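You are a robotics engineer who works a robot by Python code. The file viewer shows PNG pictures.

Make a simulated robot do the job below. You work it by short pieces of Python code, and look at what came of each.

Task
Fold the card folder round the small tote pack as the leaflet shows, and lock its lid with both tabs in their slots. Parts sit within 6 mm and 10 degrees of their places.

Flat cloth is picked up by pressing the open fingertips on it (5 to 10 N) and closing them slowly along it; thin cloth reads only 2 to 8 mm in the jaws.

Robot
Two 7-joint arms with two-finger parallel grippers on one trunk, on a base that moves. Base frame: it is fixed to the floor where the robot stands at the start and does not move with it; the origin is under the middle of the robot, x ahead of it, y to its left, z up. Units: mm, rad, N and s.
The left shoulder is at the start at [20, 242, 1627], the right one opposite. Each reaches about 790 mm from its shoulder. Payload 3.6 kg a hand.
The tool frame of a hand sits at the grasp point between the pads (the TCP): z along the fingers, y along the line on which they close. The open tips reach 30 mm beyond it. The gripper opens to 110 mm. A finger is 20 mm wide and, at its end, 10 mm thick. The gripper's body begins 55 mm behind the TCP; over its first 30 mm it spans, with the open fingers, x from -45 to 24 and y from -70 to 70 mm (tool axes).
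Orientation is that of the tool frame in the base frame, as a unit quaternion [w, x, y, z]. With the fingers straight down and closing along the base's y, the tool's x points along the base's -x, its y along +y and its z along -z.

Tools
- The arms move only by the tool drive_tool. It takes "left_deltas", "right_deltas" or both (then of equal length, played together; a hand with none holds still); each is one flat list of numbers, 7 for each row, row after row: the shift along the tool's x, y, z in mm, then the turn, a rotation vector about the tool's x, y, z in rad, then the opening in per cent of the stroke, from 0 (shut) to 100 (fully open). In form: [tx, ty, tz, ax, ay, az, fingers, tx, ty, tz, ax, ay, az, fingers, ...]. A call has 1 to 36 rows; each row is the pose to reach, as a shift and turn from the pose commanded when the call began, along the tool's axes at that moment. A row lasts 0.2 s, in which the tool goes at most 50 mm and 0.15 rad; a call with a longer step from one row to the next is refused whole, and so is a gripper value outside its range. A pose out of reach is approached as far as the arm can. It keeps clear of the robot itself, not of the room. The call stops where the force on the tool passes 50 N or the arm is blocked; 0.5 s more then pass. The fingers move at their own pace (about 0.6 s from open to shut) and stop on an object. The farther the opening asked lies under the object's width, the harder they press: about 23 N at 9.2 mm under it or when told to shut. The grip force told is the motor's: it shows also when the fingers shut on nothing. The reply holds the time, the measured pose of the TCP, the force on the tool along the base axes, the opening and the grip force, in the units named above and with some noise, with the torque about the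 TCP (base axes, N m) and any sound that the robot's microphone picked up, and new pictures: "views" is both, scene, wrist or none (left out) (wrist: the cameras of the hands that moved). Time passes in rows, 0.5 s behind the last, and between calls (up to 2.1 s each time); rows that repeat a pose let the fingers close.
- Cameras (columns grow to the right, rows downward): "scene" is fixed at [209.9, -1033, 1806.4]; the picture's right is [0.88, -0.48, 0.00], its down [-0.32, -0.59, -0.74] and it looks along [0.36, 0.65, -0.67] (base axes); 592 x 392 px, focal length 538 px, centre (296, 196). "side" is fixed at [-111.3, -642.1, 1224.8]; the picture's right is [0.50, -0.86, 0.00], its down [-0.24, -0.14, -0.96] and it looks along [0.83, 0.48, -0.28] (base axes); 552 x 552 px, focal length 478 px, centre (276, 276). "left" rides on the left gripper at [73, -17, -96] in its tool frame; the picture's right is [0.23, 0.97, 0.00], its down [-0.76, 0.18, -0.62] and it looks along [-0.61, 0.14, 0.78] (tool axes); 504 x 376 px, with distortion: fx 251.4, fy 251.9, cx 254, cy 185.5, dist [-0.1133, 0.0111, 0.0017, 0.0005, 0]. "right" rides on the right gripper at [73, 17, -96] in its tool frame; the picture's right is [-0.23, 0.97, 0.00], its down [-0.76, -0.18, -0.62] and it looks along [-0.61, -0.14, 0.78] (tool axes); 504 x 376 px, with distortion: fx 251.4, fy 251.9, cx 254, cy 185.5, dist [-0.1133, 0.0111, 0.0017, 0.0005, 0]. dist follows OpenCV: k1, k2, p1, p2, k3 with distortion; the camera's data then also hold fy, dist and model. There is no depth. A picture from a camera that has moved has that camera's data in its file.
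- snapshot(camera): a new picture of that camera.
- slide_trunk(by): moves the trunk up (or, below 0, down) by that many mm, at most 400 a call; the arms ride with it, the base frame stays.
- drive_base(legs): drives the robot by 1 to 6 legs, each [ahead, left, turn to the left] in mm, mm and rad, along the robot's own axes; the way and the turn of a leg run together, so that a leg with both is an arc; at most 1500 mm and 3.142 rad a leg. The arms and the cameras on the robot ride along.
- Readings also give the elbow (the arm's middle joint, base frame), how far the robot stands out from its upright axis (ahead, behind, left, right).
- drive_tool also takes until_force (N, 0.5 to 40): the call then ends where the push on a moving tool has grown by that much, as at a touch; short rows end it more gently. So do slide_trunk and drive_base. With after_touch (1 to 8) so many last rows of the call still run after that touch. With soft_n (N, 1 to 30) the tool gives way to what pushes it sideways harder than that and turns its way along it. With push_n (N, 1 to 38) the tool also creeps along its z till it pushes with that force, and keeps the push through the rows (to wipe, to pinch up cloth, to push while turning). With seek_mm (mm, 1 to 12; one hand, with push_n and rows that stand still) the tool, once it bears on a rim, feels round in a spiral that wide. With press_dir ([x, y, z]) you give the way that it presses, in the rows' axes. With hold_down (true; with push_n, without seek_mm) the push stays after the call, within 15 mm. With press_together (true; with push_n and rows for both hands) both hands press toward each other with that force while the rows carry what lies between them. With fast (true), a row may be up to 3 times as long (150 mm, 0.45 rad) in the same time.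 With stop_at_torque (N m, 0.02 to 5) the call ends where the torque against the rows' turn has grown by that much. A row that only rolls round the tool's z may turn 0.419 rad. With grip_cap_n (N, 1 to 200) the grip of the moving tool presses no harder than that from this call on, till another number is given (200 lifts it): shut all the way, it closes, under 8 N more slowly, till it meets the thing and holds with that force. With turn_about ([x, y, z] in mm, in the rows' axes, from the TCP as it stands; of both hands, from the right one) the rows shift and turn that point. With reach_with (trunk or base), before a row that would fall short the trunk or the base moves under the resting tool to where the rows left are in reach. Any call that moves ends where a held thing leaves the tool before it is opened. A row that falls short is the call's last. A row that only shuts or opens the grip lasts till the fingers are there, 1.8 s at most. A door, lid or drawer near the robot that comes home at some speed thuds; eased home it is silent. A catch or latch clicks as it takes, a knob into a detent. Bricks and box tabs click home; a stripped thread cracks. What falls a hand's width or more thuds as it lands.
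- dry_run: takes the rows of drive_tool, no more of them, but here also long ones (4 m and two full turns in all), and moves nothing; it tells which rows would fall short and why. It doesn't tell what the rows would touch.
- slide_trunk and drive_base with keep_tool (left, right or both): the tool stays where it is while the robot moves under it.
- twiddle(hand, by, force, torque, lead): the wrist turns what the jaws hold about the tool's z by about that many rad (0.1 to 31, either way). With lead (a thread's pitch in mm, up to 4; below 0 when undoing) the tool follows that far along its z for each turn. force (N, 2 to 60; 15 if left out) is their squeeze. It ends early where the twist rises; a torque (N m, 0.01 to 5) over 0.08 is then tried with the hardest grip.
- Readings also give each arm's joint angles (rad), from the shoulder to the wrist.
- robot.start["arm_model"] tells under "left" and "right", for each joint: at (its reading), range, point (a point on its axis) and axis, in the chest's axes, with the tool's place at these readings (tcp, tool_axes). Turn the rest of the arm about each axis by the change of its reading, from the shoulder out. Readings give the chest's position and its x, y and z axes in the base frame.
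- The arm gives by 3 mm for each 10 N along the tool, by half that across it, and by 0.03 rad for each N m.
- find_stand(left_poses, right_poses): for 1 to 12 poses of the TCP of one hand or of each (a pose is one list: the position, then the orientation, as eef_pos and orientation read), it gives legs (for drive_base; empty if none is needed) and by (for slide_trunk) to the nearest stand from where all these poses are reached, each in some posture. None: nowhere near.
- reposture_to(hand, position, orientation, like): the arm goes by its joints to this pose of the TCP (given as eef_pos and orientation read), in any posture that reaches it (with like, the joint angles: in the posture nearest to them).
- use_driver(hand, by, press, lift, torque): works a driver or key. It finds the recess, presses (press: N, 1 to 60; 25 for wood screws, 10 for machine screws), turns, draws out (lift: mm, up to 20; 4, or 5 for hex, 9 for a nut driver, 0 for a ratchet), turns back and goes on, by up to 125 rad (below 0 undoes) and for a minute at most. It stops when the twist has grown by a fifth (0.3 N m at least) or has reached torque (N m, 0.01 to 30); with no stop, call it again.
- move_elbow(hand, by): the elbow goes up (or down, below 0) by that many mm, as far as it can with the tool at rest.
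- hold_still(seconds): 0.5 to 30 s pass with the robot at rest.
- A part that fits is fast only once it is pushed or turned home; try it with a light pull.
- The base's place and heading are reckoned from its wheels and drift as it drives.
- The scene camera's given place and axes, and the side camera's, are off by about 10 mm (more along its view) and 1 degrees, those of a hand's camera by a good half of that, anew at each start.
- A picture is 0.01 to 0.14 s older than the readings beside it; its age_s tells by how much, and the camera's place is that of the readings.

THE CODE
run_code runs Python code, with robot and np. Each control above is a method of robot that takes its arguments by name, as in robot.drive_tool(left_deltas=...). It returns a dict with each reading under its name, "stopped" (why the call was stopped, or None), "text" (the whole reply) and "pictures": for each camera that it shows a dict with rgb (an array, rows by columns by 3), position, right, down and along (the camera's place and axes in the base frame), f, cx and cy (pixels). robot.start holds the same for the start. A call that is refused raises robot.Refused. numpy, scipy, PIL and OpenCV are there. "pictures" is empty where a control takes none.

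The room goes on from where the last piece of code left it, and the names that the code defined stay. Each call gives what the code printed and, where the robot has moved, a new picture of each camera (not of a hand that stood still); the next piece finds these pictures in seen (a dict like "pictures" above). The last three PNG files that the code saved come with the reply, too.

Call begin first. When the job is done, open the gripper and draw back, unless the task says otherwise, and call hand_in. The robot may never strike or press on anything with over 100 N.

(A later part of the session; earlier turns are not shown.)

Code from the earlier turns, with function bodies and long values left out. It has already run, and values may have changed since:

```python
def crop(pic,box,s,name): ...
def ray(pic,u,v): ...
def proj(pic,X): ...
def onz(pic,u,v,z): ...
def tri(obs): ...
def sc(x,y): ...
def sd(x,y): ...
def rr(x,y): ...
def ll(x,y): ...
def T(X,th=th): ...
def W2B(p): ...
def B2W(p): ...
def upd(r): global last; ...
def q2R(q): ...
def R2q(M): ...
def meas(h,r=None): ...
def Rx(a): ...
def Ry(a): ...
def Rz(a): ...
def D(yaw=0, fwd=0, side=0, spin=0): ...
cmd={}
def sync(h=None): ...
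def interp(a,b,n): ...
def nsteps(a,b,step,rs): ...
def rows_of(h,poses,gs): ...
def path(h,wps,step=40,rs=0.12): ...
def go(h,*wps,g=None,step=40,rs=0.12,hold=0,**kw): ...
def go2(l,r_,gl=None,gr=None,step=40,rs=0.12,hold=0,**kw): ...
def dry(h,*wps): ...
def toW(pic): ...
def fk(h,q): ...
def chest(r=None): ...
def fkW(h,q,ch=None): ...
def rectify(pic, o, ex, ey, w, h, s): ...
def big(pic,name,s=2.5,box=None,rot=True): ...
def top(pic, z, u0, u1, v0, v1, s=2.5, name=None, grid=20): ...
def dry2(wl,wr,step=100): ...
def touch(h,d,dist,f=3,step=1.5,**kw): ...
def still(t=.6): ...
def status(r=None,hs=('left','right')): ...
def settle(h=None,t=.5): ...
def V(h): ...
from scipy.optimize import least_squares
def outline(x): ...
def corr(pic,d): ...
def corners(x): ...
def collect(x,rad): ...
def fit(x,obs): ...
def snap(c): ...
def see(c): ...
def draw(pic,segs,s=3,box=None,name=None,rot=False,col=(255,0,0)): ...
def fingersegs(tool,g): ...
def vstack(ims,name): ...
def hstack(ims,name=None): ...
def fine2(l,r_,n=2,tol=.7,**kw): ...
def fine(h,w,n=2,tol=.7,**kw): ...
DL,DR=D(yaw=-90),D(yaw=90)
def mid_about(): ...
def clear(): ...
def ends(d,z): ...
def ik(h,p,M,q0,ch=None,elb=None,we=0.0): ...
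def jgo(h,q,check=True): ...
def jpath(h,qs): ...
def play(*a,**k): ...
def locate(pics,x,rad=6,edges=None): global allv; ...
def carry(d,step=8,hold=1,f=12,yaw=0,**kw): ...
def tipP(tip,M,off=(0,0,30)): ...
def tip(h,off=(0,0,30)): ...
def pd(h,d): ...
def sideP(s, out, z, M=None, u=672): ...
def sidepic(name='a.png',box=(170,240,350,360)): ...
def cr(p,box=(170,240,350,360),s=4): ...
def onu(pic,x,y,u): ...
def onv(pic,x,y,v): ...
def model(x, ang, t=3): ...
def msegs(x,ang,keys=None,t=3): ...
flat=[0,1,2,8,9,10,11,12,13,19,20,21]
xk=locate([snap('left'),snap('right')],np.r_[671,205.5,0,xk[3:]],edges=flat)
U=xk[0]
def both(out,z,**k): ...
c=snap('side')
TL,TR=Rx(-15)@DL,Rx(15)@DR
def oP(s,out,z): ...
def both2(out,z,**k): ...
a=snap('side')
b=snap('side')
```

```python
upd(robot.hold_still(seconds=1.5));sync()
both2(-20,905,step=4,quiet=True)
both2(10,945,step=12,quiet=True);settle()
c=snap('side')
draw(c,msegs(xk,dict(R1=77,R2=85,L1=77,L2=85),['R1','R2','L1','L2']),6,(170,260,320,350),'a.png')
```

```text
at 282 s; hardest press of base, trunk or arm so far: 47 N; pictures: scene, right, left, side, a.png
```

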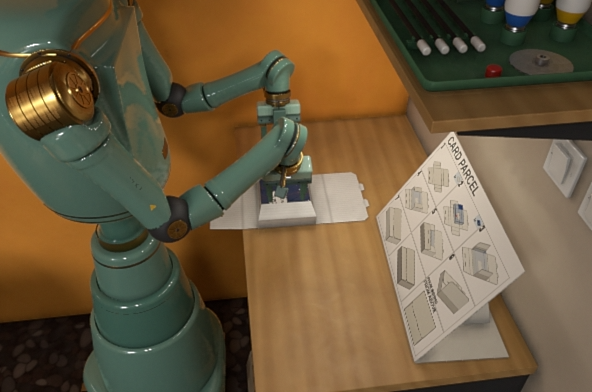

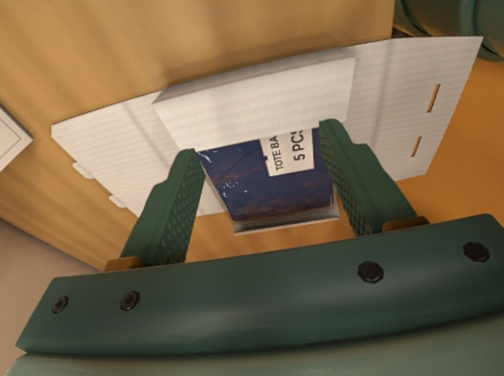

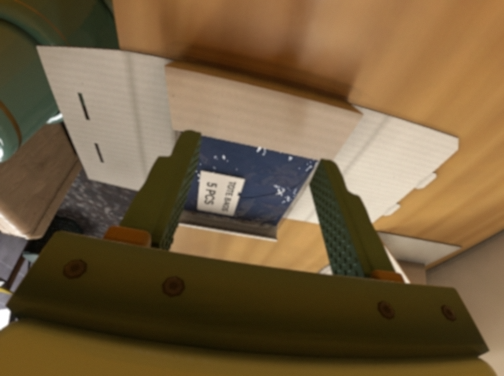

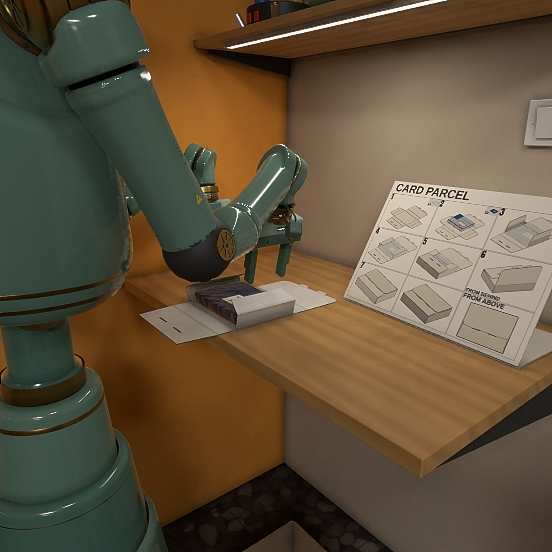

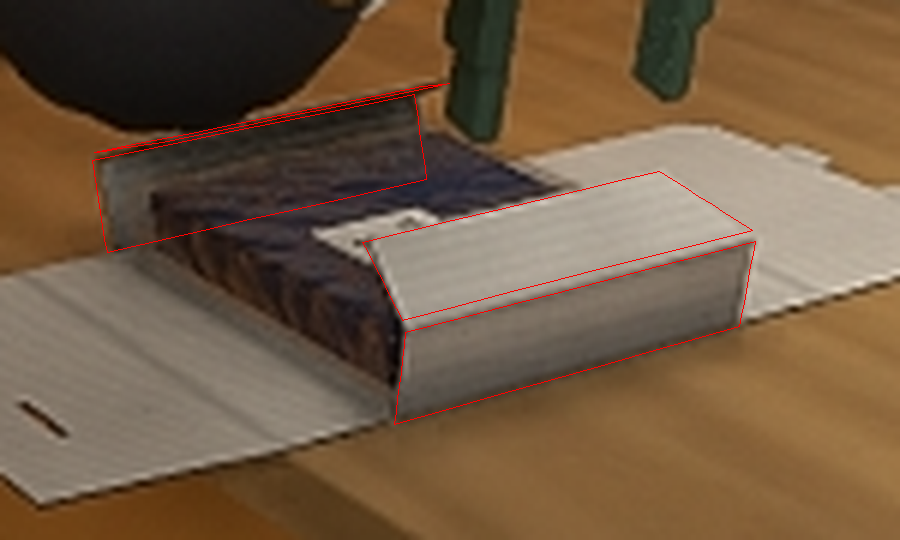

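```python
u0,v0=xk[:2]
MS=Rx(45)@DR
go('left',tipP([u0+48,v0+25,935],DL),g=8,step=15,quiet=True);settle('left')
go('left',tipP([u0+48,v0+25,890],DL),step=12,quiet=True);settle('left')
go('left',cmd['left'][0]+[0,0,-16],step=1.5,until_force=4)
r=play(L=[cmd['left']]*6,push_n=20,hold_down=True);clear()
dry('right',tipP([600,60,940],MS),tipP([490,70,900],MS),tipP([486,85,815],MS),tipP([486,122,812],MS),tipP([500,122,870],MS),tipP([582,122,926],MS),tipP([640,150,910],MS))
```

```text
L [716.7 228.  910.5] z [0.0, -0.0, -1.0] y [1.0, -0.0, 0.0] F [0.6 0.6 0.7] g 7.7 0.0 elb [ 441.  315. 1095.]
STOPPED stopped in row 9 (left hand): the force on the tool changed by as much as w
L [716.8 228.  910.4] z [0.0, 0.0, -1.0] y [1.0, -0.0, 0.0] F [-2.4  2.6 18.2] g 8.1 0.2 elb [ 441.  314. 1095.]
left elbow rel [ 173.  177. -267.] dist 247 | right elbow rel [ 157. -226. -280.] dist 275 | base [254. 140.] wall gap 123
every row is in reach
at 290 s; hardest press of base, trunk or arm so far: 47 N; pictures: scene, left, side
```

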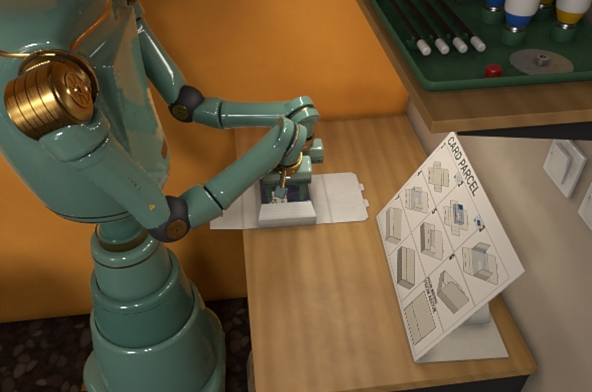

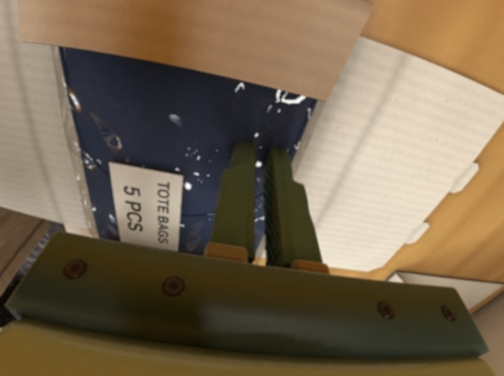

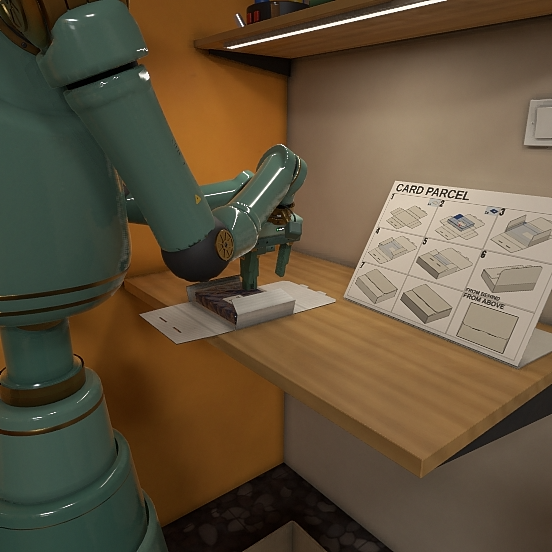

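```python
go('right',tipP([600,60,945],MS),tipP([484,70,900],MS),g=0,step=20);clear();settle('right')
go('right',tipP([482,80,822],MS),step=12,until_force=5)
settle('right')
go('right',tipP([484,121,817],MS),step=8,until_force=4);clear()
```

```text
R [483.8  45.5 921.3] z [-0.0, 0.71, -0.71] y [-1.0, -0.0, -0.0] F [-0.5  0.1  0. ] g 0.0 17.9 elb [ 200. -135. 1058.]
left elbow rel [ 173.  177. -267.] dist 248 | right elbow rel [ -67. -272. -304.] dist 280 | base [254. 140.] wall gap 123
R [483.3  59.9 844.3] z [-0.0, 0.71, -0.71] y [-1.0, -0.0, -0.0] F [ 0.1 -0.2 -0.5] g 0.0 18.1 elb [ 209. -109. 1060.]
R [485.6 101.3 836.3] z [-0.0, 0.71, -0.71] y [-1.0, 0.0, 0.0] F [ 0.5  0.  -0.1] g 0.0 18.4 elb [ 216.  -85. 1059.]
left elbow rel [ 173.  177. -267.] dist 248 | right elbow rel [ -51. -222. -303.] dist 228 | base [254. 140.] wall gap 123
at 300 s; hardest press of base, trunk or arm so far: 47 N; pictures: scene, right, side
```

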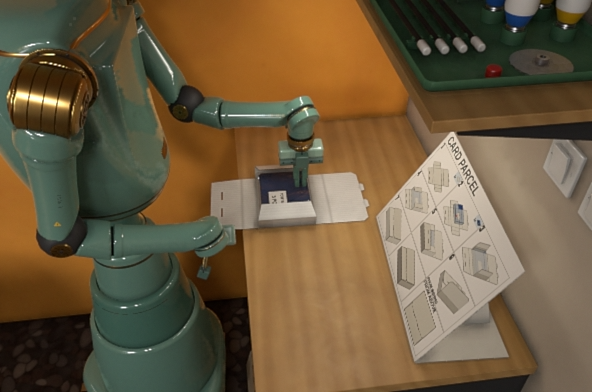

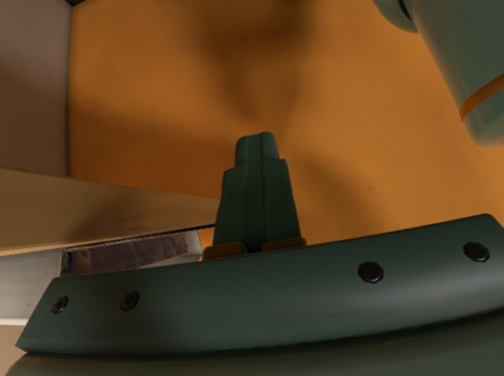

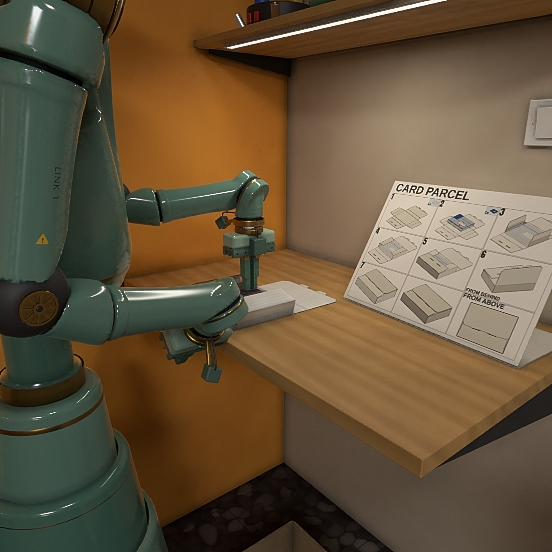

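```python
def K1(al,r=100):
    a=np.radians(al);return tipP([u0-74.2-r*np.cos(a)-3*np.sin(a)-10,122,853+r*np.sin(a)-3*np.cos(a)-27],MS)
settle('right')
go('right',*[K1(a) for a in(0,12,24,36,48)],step=7);a=snap('scene')
go('right',*[K1(a) for a in(60,72,84,92)],step=7);still();clear()
vstack([cr(a,(190,130,390,260),4),cr(snap('scene'),(190,130,390,260),4)],'a.png')
```

```text
R [517.4  98.9 919.9] z [-0.0, 0.71, -0.71] y [-1.0, 0.0, 0.0] F [ 0.2 -3.7  0.4] g 0.0 17.9 elb [ 236.  -90. 1052.]
R [586.9 100.1 950. ] z [-0.01, 0.71, -0.71] y [-1.0, -0.0, 0.01] F [-1.1  1.3  0.4] g 0.0 17.8 elb [ 309.  -90. 1051.]
L [717.  227.9 910.4] z [0.0, 0.0, -1.0] y [1.0, -0.0, 0.0] F [-1.9  1.9 19.7] g 8.2 0.5 elb [ 441.  314. 1095.]
R [586.9 100.1 950. ] z [-0.0, 0.71, -0.71] y [-1.0, 0.0, 0.0] F [-1.3  1.2 -0.2] g 0.0 18.3 elb [ 309.  -90. 1051.]
left elbow rel [ 174.  177. -267.] dist 248 | right elbow rel [  43. -228. -310.] dist 232 | base [254. 140.] wall gap 123
at 307 s; hardest press of base, trunk or arm so far: 47 N; pictures: scene, right, side, a.png
```

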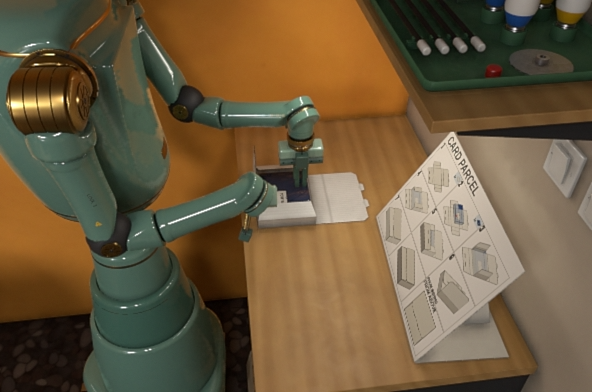

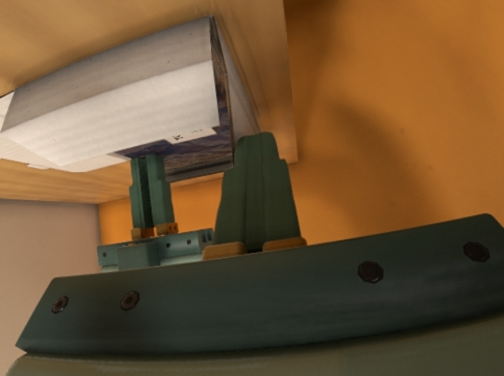

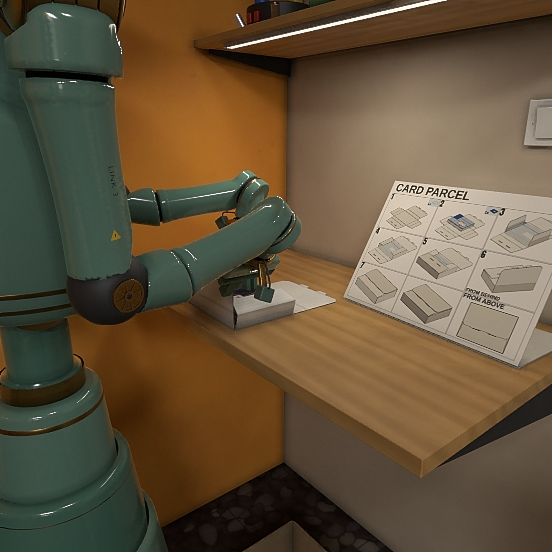

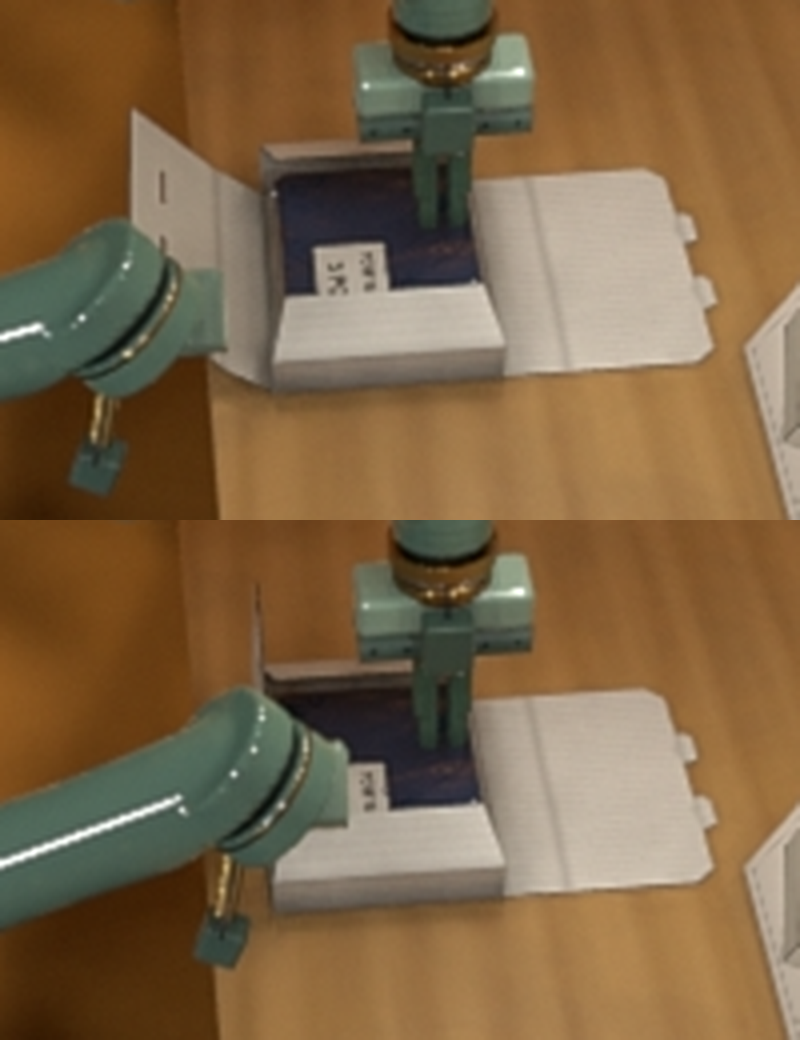

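```python
def K2(be,v=165,r=52):
    b=np.radians(be);return tipP([u0-72.5-r*np.cos(b)-3*np.sin(b)-10,v,891.5+r*np.sin(b)-3*np.cos(b)+7],MS)
settle('right')
go('right',tipP([582,140,938],MS),K2(100,160),K2(115),K2(130),K2(145),step=6,until_force=10);a=snap('side')
go('right',K2(158),K2(168),step=4,until_force=10)
r=go('right',K2(186),step=1.2,until_force=7);print(tip('right',(10,-10,30)));still();clear()
vstack([cr(a,s=4),cr(snap('side'),s=4)],'a.png')
```

```text
R [583.  110.5 951.1] z [0.0, 0.7, -0.72] y [-1.0, 0.0, 0.0] F [-0.8  0.6 -0.2] g 0.0 18.6 elb [ 303.  -82. 1044.]
STOPPED stopped in row 5 (right hand): the force on the tool changed by as much as 
R [637.4 143.3 935.7] z [-0.0, 0.71, -0.71] y [-1.0, -0.0, 0.0] F [-2.3 -1.8  2.7] g 0.0 18.1 elb [ 357.  -72. 1058.]
R [639.1 141.3 918.5] z [-0.0, 0.71, -0.71] y [-1.0, 0.0, 0.0] F [-0.6  0.6  2.3] g 0.0 17.6 elb [ 362.  -72. 1058.]
[649.1 155.4 890.2]
L [718.3 229.  911.2] z [0.0, 0.0, -1.0] y [1.0, -0.0, 0.0] F [ 0.2  2.3 19.1] g 7.9 0.2 elb [ 443.  312. 1094.]
R [639.1 141.3 918.5] z [-0.0, 0.71, -0.71] y [-1.0, 0.0, 0.0] F [-1.1  0.3  2.5] g 0.0 18.0 elb [ 362.  -72. 1058.]
left elbow rel [ 176.  174. -268.] dist 247 | right elbow rel [  95. -209. -304.] dist 230 | base [254. 140.] wall gap 123
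at 317 s; hardest press of base, trunk or arm so far: 47 N; pictures: scene, right, side, a.png
```

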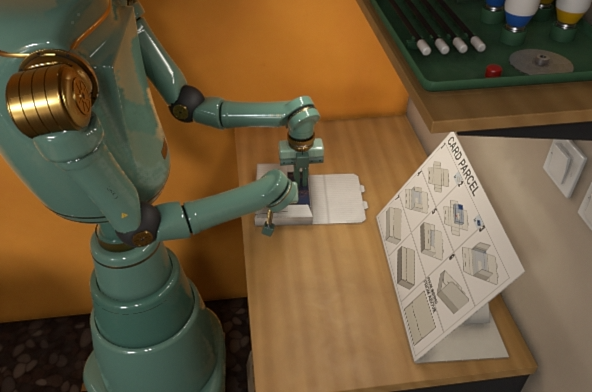

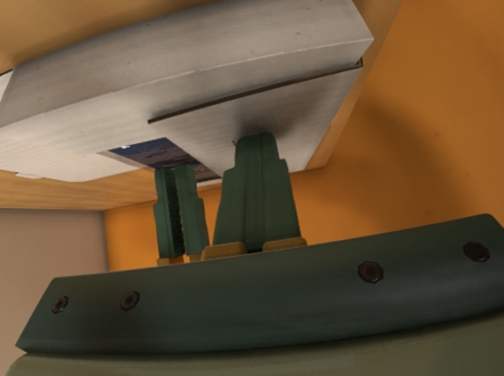

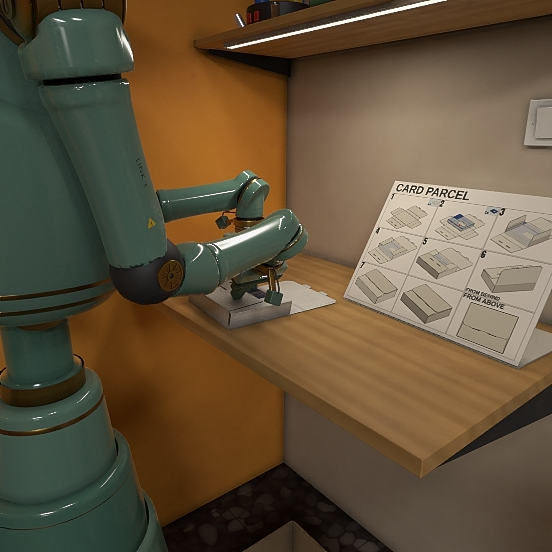

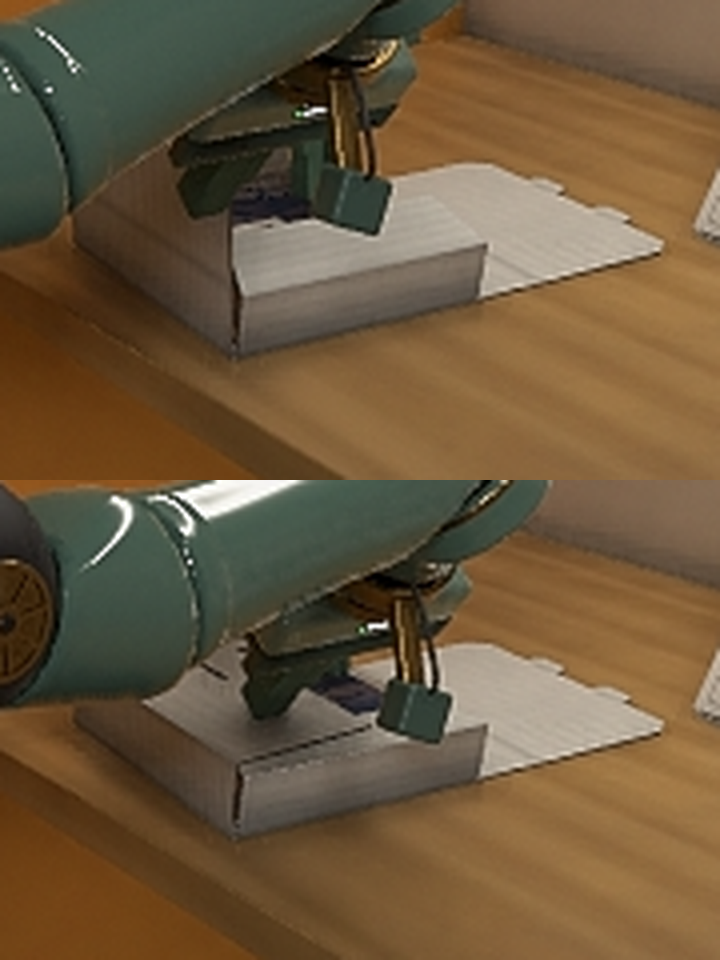

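```python
lidE=[8,9,10,19,20,21]
pl=snap('left');ps=snap('scene');pr=snap('right');pd_=snap('side')
locate([ps,pd_],xk,rad=6,edges=lidE)
top(pl,853,680,910,80,330,3.5,'a.png',grid=10)
big(pl,'b.png',3,(0,0,504,280),rot=False);big(pr,'c.png',3,(0,0,420,260),rot=True)
```

```text
card [670.8 208.4  -3.8] n 63 med res 0.88
at 317 s; hardest press of base, trunk or arm so far: 47 N; pictures: a.png, b.png, c.png
```

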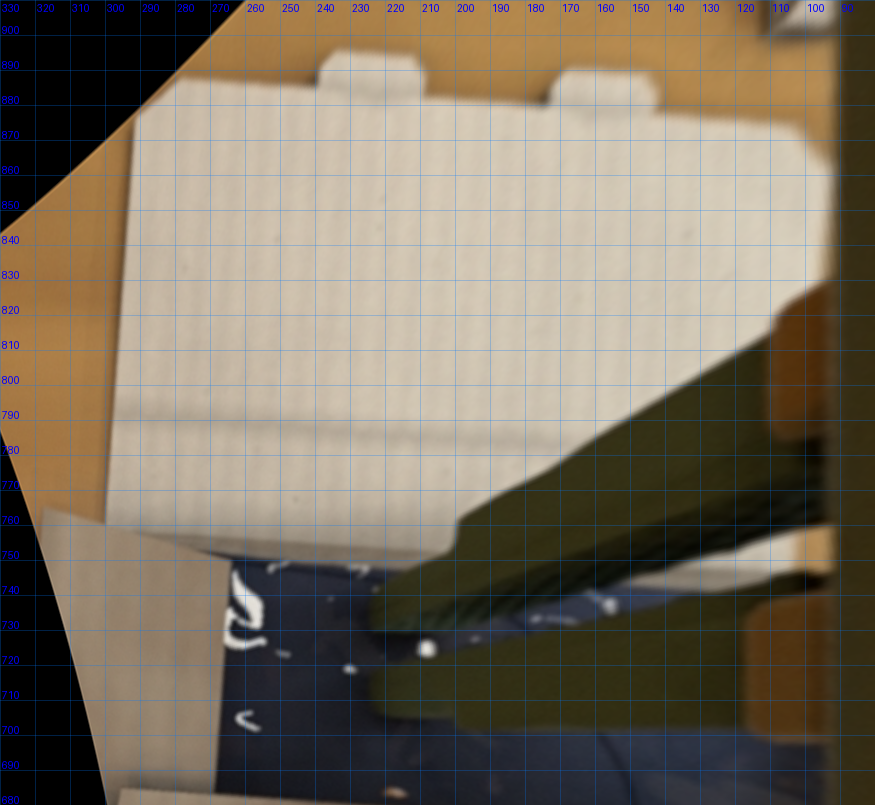

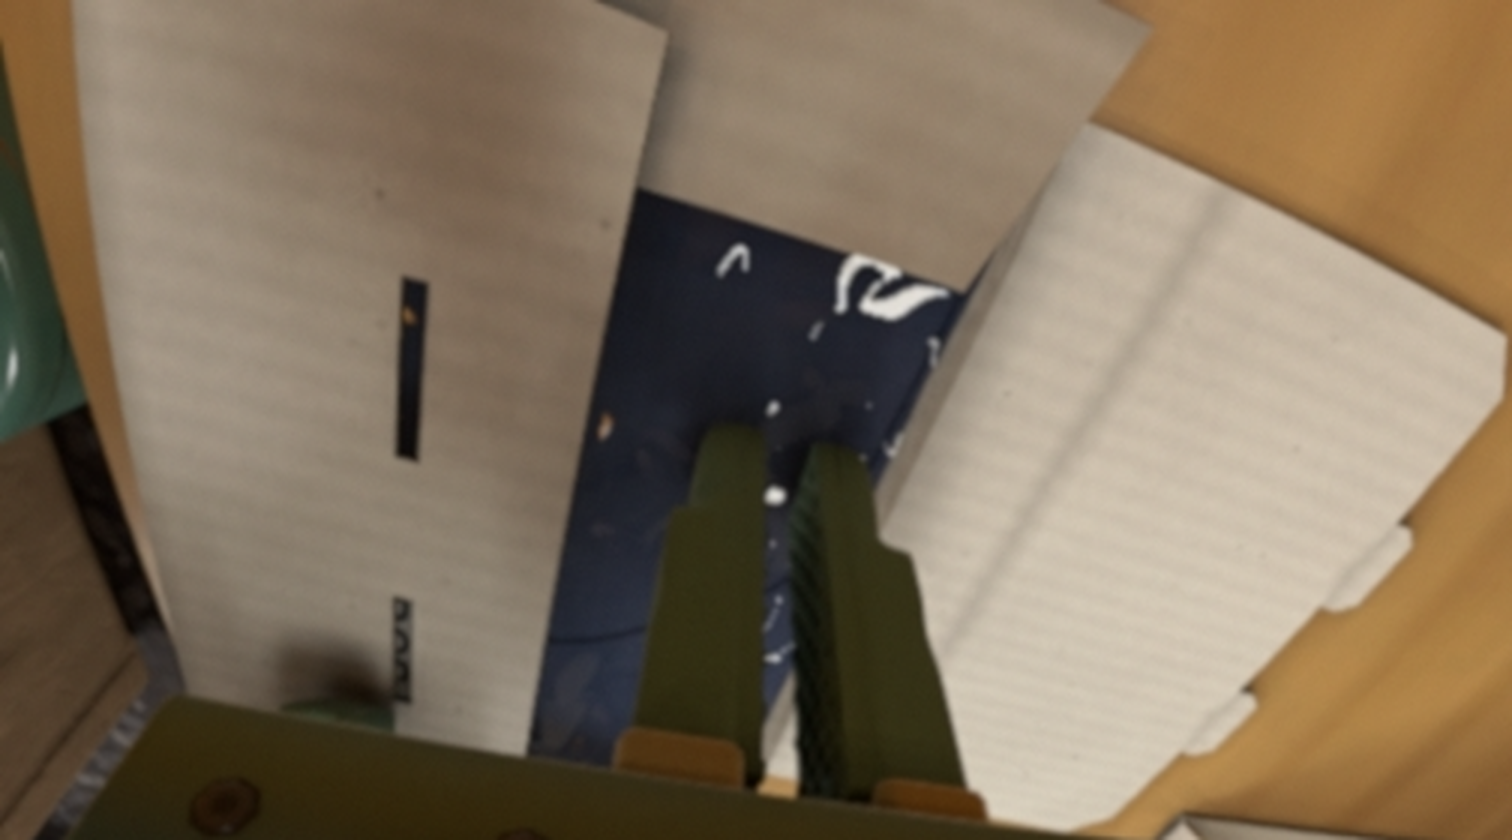

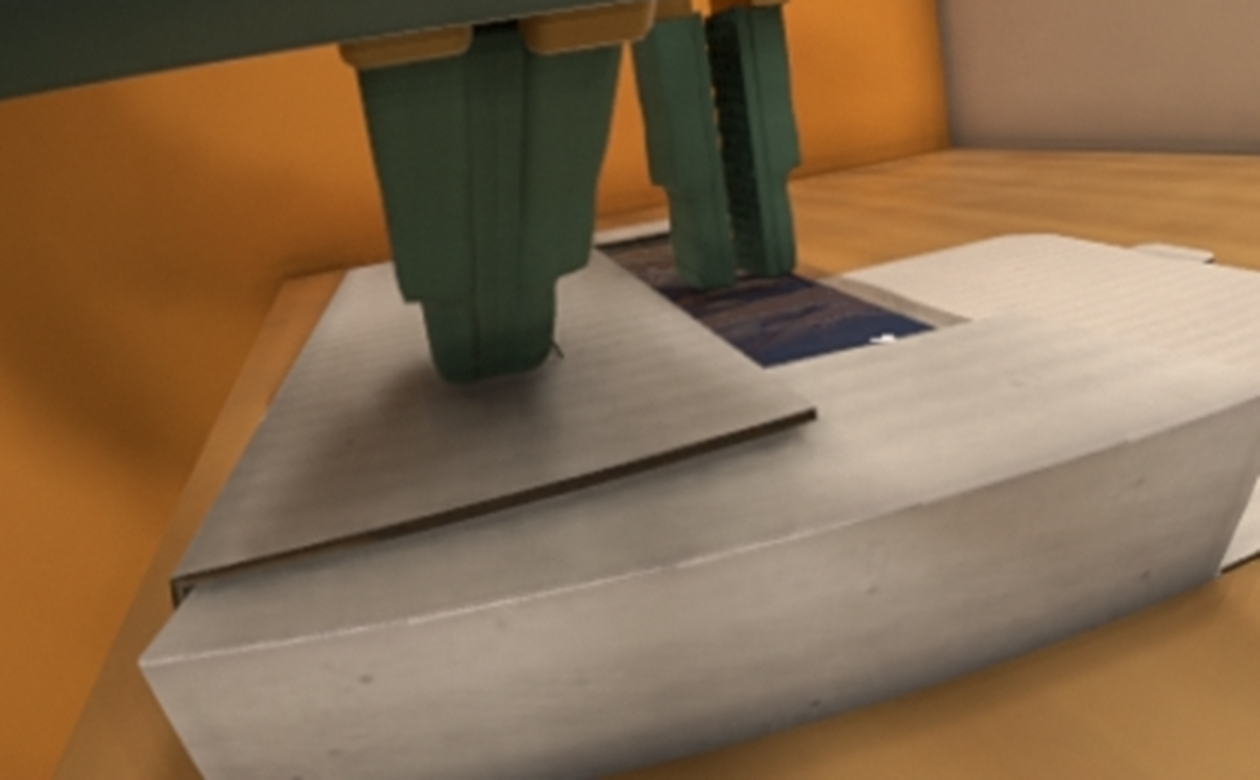

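```python
def model(x,ang,t=1.5):
    u0,v0,yw=x[:3];a,b=74.2,99;out={}
    def chain(o,e,w,specs,angs,nm):
        o=np.array(o,float);e=np.array(e,float);w=np.array(w,float);A=0
        for (ln,w0,w1),an,n in zip(specs,angs,nm):
            A+=np.radians(an);d=e*np.cos(A)+np.array([0,0,np.sin(A)]);nr=e*np.sin(A)+np.array([0,0,-np.cos(A)])
            out[n]=(np.array([o+w*w0,o+d*ln+w*w1,o+d*ln-w*w1,o-w*w0]),nr,o.copy(),d);o=o+d*ln
    g=lambda k:ang.get(k,0)
    chain([0,-b,0],[0,-1,0],[1,0,0],[(35.6,72.5,72.5),(42,72.5,62.3)],[g('R1'),g('R2')],['R1','R2'])
    chain([0,b,0],[0,1,0],[1,0,0],[(35.6,72.5,72.5),(42,72.5,62.3)],[g('L1'),g('L2')],['L1','L2'])
    chain([-a,0,0],[-1,0,0],[0,1,0],[(38.5,b,b),(81.5,b,b-7.3)],[g('F1'),g('F2')],['F1','F2'])
    chain([a,0,0],[1,0,0],[0,1,0],[(40,b,b),(96,b,b),(11,48.5,45)],[g('B1'),g('B2'),g('T')],['B1','B2','T'])
    M=Rz(yw);c=np.array([u0,v0,851.5])
    return {k:((P_+n*t)@M.T+c,M@n,M@o+c,M@d) for k,(P_,n,o,d) in out.items()}
def msegs(x,ang,keys=None,t=1.5):
    S=[]
    for k,(Q,n,o,d) in model(x,ang,t).items():
        if keys is None or k in keys: S+=[(Q[i],Q[(i+1)%4]) for i in range(4)]
    return S
def fitm(obs,x,ang,free,show=True):
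    # obs: (pic,px,py,panel,corner,t)
    def un(z):
        xx=np.array(x,float);aa=dict(ang)
        for k,v in zip(free,z):
            if k in(0,1,2): xx[k]=v
            else: aa[k]=v
        return xx,aa
    def f(z):
        xx,aa=un(z);return np.concatenate([proj(p,model(xx,aa,t)[k][0][c])[0]-(px,py) for p,px,py,k,c,t in obs])
    s=least_squares(f,[x[k] if k in(0,1,2) else ang[k] for k in free],loss='soft_l1',f_scale=2)
    xx,aa=un(s.x)
    if show: print(xx[:3],{k:round(float(v),1) for k,v in aa.items()},'res',s.fun.round(0))
    return xx,aa
def RR(x,y,box=(0,0,420,260),s=3): return (box[2]-x/s-.5,box[3]-y/s-.5)
ob=[(pr,*RR(138,662),'R1',2,1.5),(pr,*RR(1220,575),'R1',0,1.5),(pr,*RR(815,408),'F2',2,1.5),(pr,*RR(172,579),'F2',3,1.5),(pr,*RR(995,316),'R2',1,1.5),
 (pl,668/3-.5,35/3-.5,'F2',1,1.5),(pl,1150/3-.5,22/3-.5,'L2',0,1.5),(pl,963/3-.5,293/3-.5,'L2',1,1.5)]
xk[:3]=[670.5,209,-4.2]
xk,ang=fitm(ob,xk,dict(R1=80,R2=100,L1=80,L2=100,F1=90,F2=92),[0,1,'R1','R2','L1','L2','F1','F2'])
draw(pr,msegs(xk,ang),3,(0,0,420,260),'a.png',rot=True);draw(pl,msegs(xk,ang),3,(0,0,504,280),'b.png');draw(pd_,msegs(xk,ang),6,(170,260,345,350),'c.png')
```

```text
[668.6 206.7  -4.2] {'R1': 79.2, 'R2': 102.2, 'L1': 66.0, 'L2': 101.6, 'F1': 96.8, 'F2': 82.6} res [-0.  1. -1. -2. -2. -0. -1.  2. -2.  0. -5. -2. -2. -1. -0.  0.]
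at 317 s; hardest press of base, trunk or arm so far: 47 N; pictures: a.png, b.png, c.png
```

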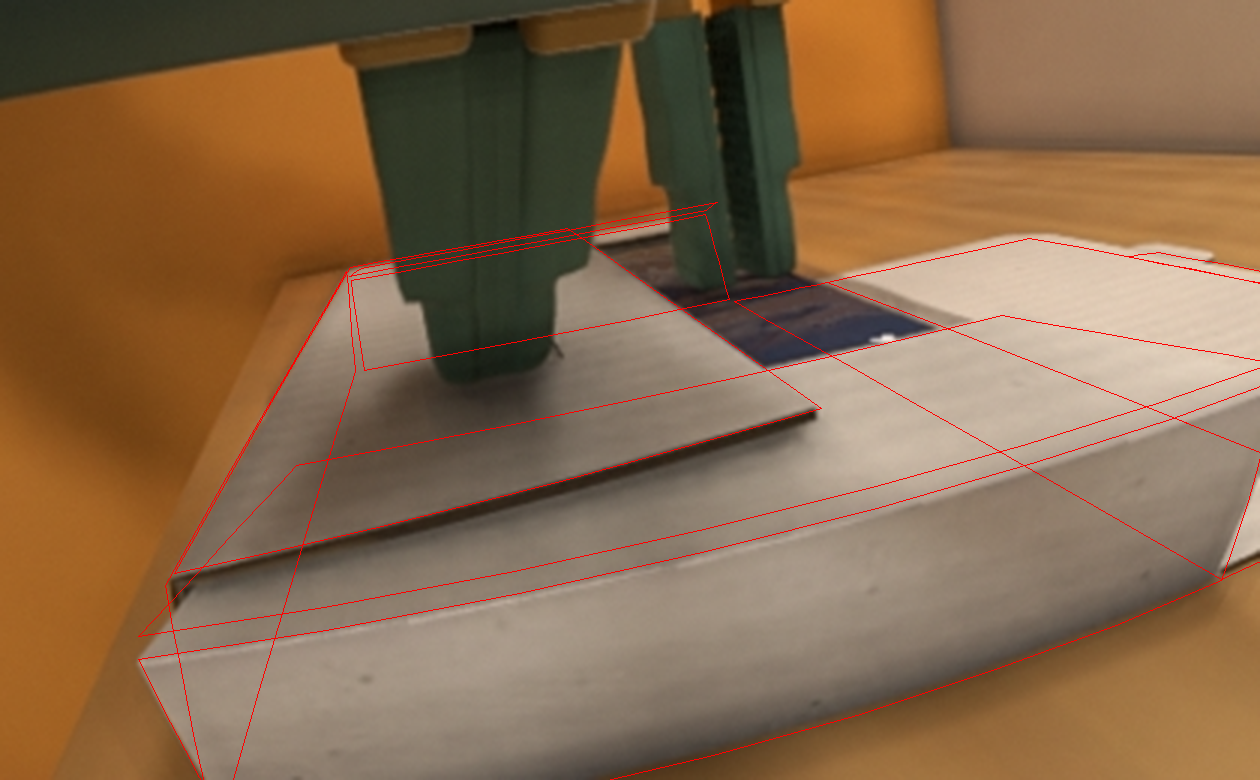

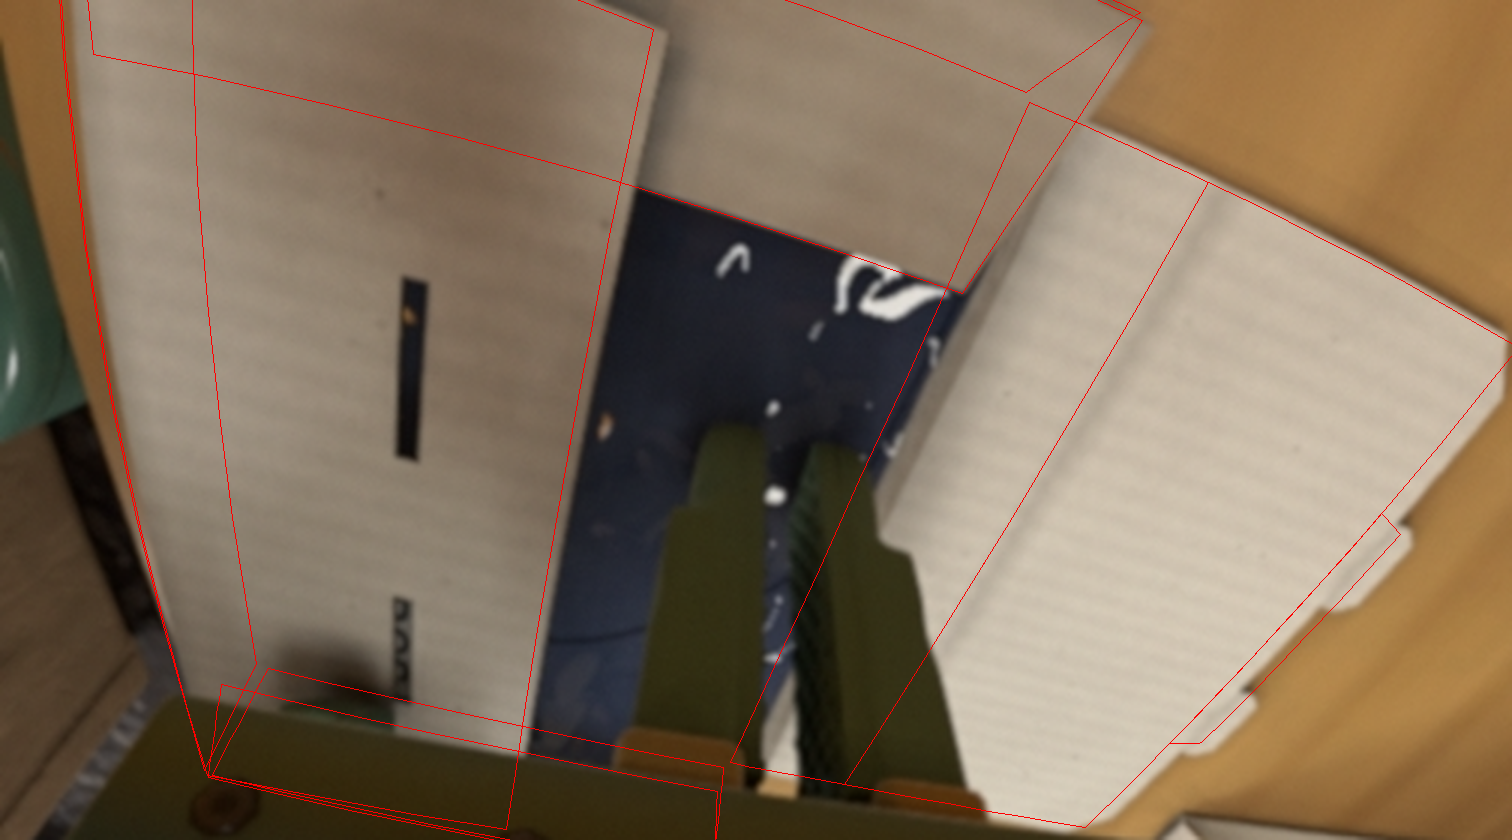

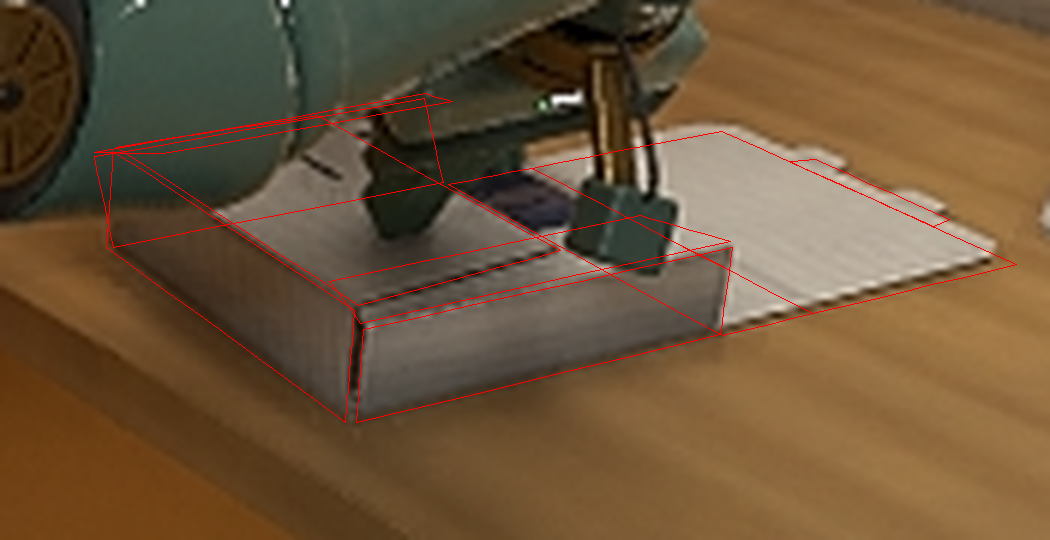

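```python
eu=Rz(xk[2])@np.array([1.,0,0]);ev=Rz(xk[2])@np.array([0,1.,0])
sync('right')
r=play(Rr=[cmd['right']]*6,push_n=7,press_dir=pd('right',[0,0,-1]));print(tip('right',(10,-10,30)))
r=go('right',cmd['right'][0]-eu*17,step=1.5,hold=3,push_n=7,press_dir=pd('right',[0,0,-1]));print(tip('right',(10,-10,30)));clear()
pr=snap('right');big(pr,'a.png',3,(0,0,420,260),rot=True);sidepic('b.png')
```

```text
R [638.6 141.5 917.6] z [-0.0, 0.71, -0.7] y [-1.0, 0.0, 0.0] F [-1.7 -0.1  6.1] g 0.0 17.7 elb [ 363.  -72. 1059.]
[648.6 155.8 889.4]
R [622.3 142.  916.8] z [0.0, 0.71, -0.7] y [-1.0, 0.0, -0.0] F [ 2.8 -0.3  6. ] g 0.0 18.4 elb [ 342.  -74. 1055.]
[632.3 156.4 888.6]
left elbow rel [ 176.  174. -268.] dist 247 | right elbow rel [  75. -212. -307.] dist 225 | base [254. 140.] wall gap 123
at 322 s; hardest press of base, trunk or arm so far: 47 N; pictures: scene, right, side, a.png, b.png
```

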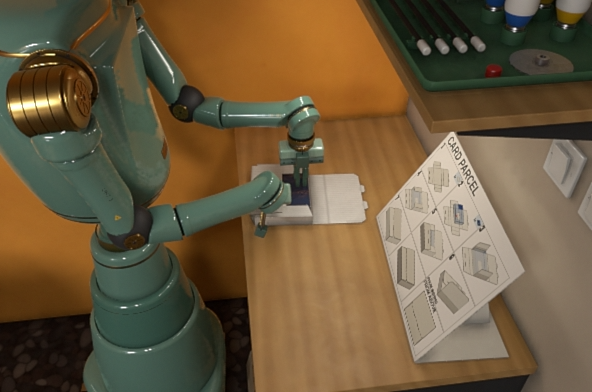

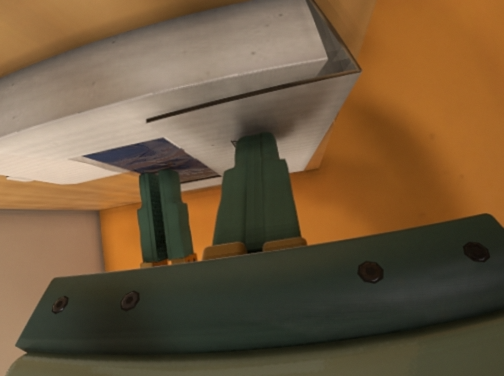

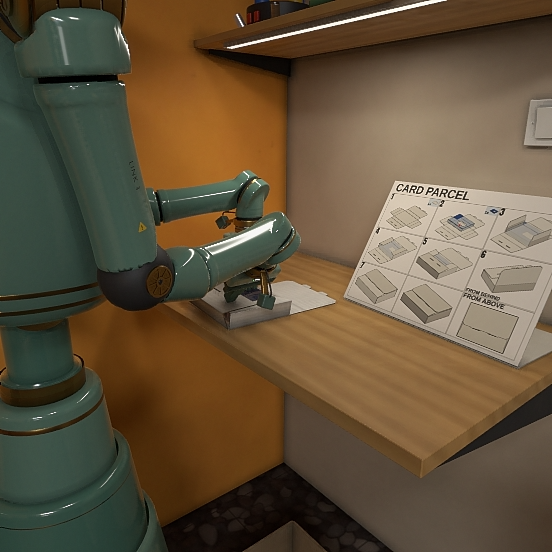

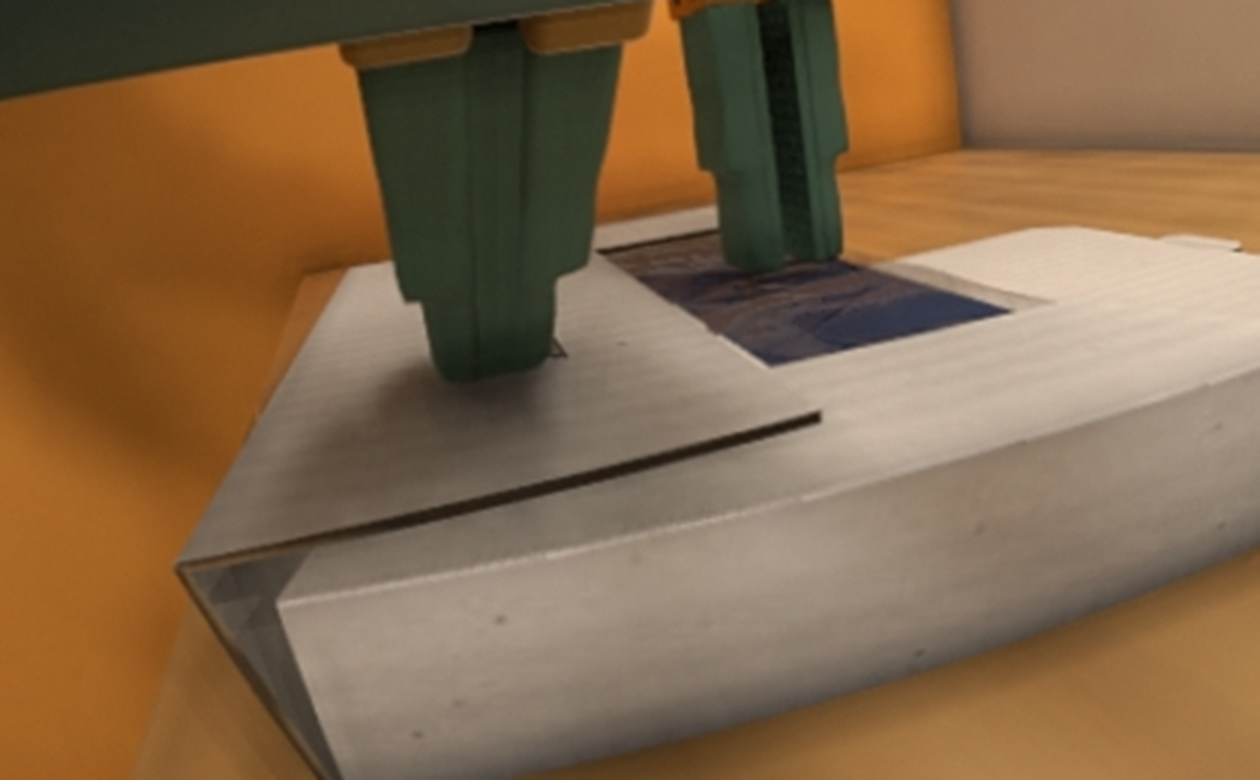

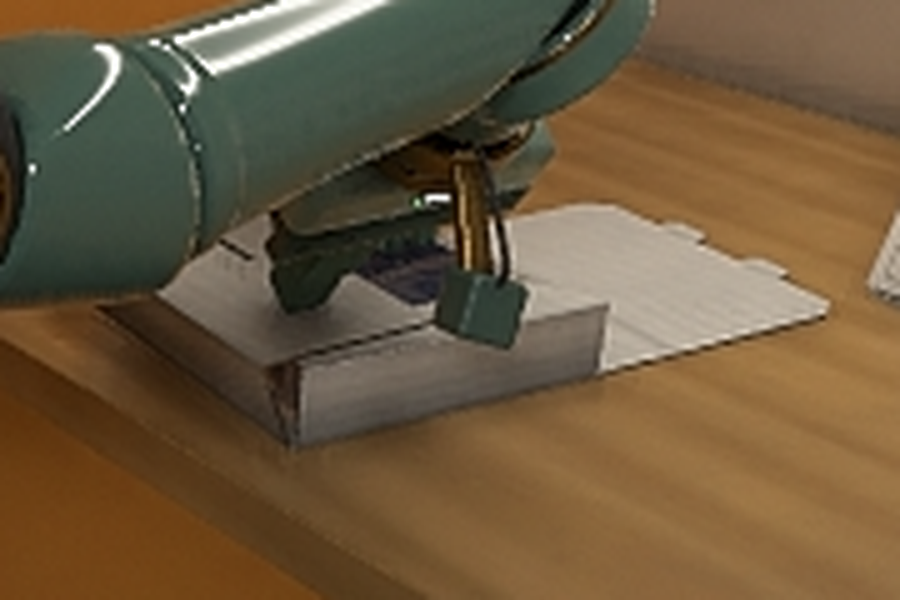

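```python
upd(robot.hold_still(seconds=1));sync('right')
go('right',cmd['right'][0]+[4,-4,28],step=5,quiet=True)
go('right',tipP([640,90,960],MS),tipP([560,90,930],D(yaw=35,fwd=45)),step=20);clear();settle('right')
pr=snap('right');pl=snap('left');pd_=snap('side');ps=snap('scene')
big(pr,'a.png',3,(0,0,504,280),rot=True);big(pl,'b.png',3,(0,0,504,280),rot=False)
```

```text
R [540.2  78.9 948.2] z [0.57, 0.4, -0.72] y [-0.57, 0.82, 0.0] F [-0.2 -0.3  0.1] g 0.0 18.6 elb [ 155.  -69. 1080.]
left elbow rel [ 176.  173. -266.] dist 246 | right elbow rel [-112. -207. -282.] dist 235 | base [254. 140.] wall gap 122
at 328 s; hardest press of base, trunk or arm so far: 47 N; pictures: scene, right, side, a.png, b.png
```

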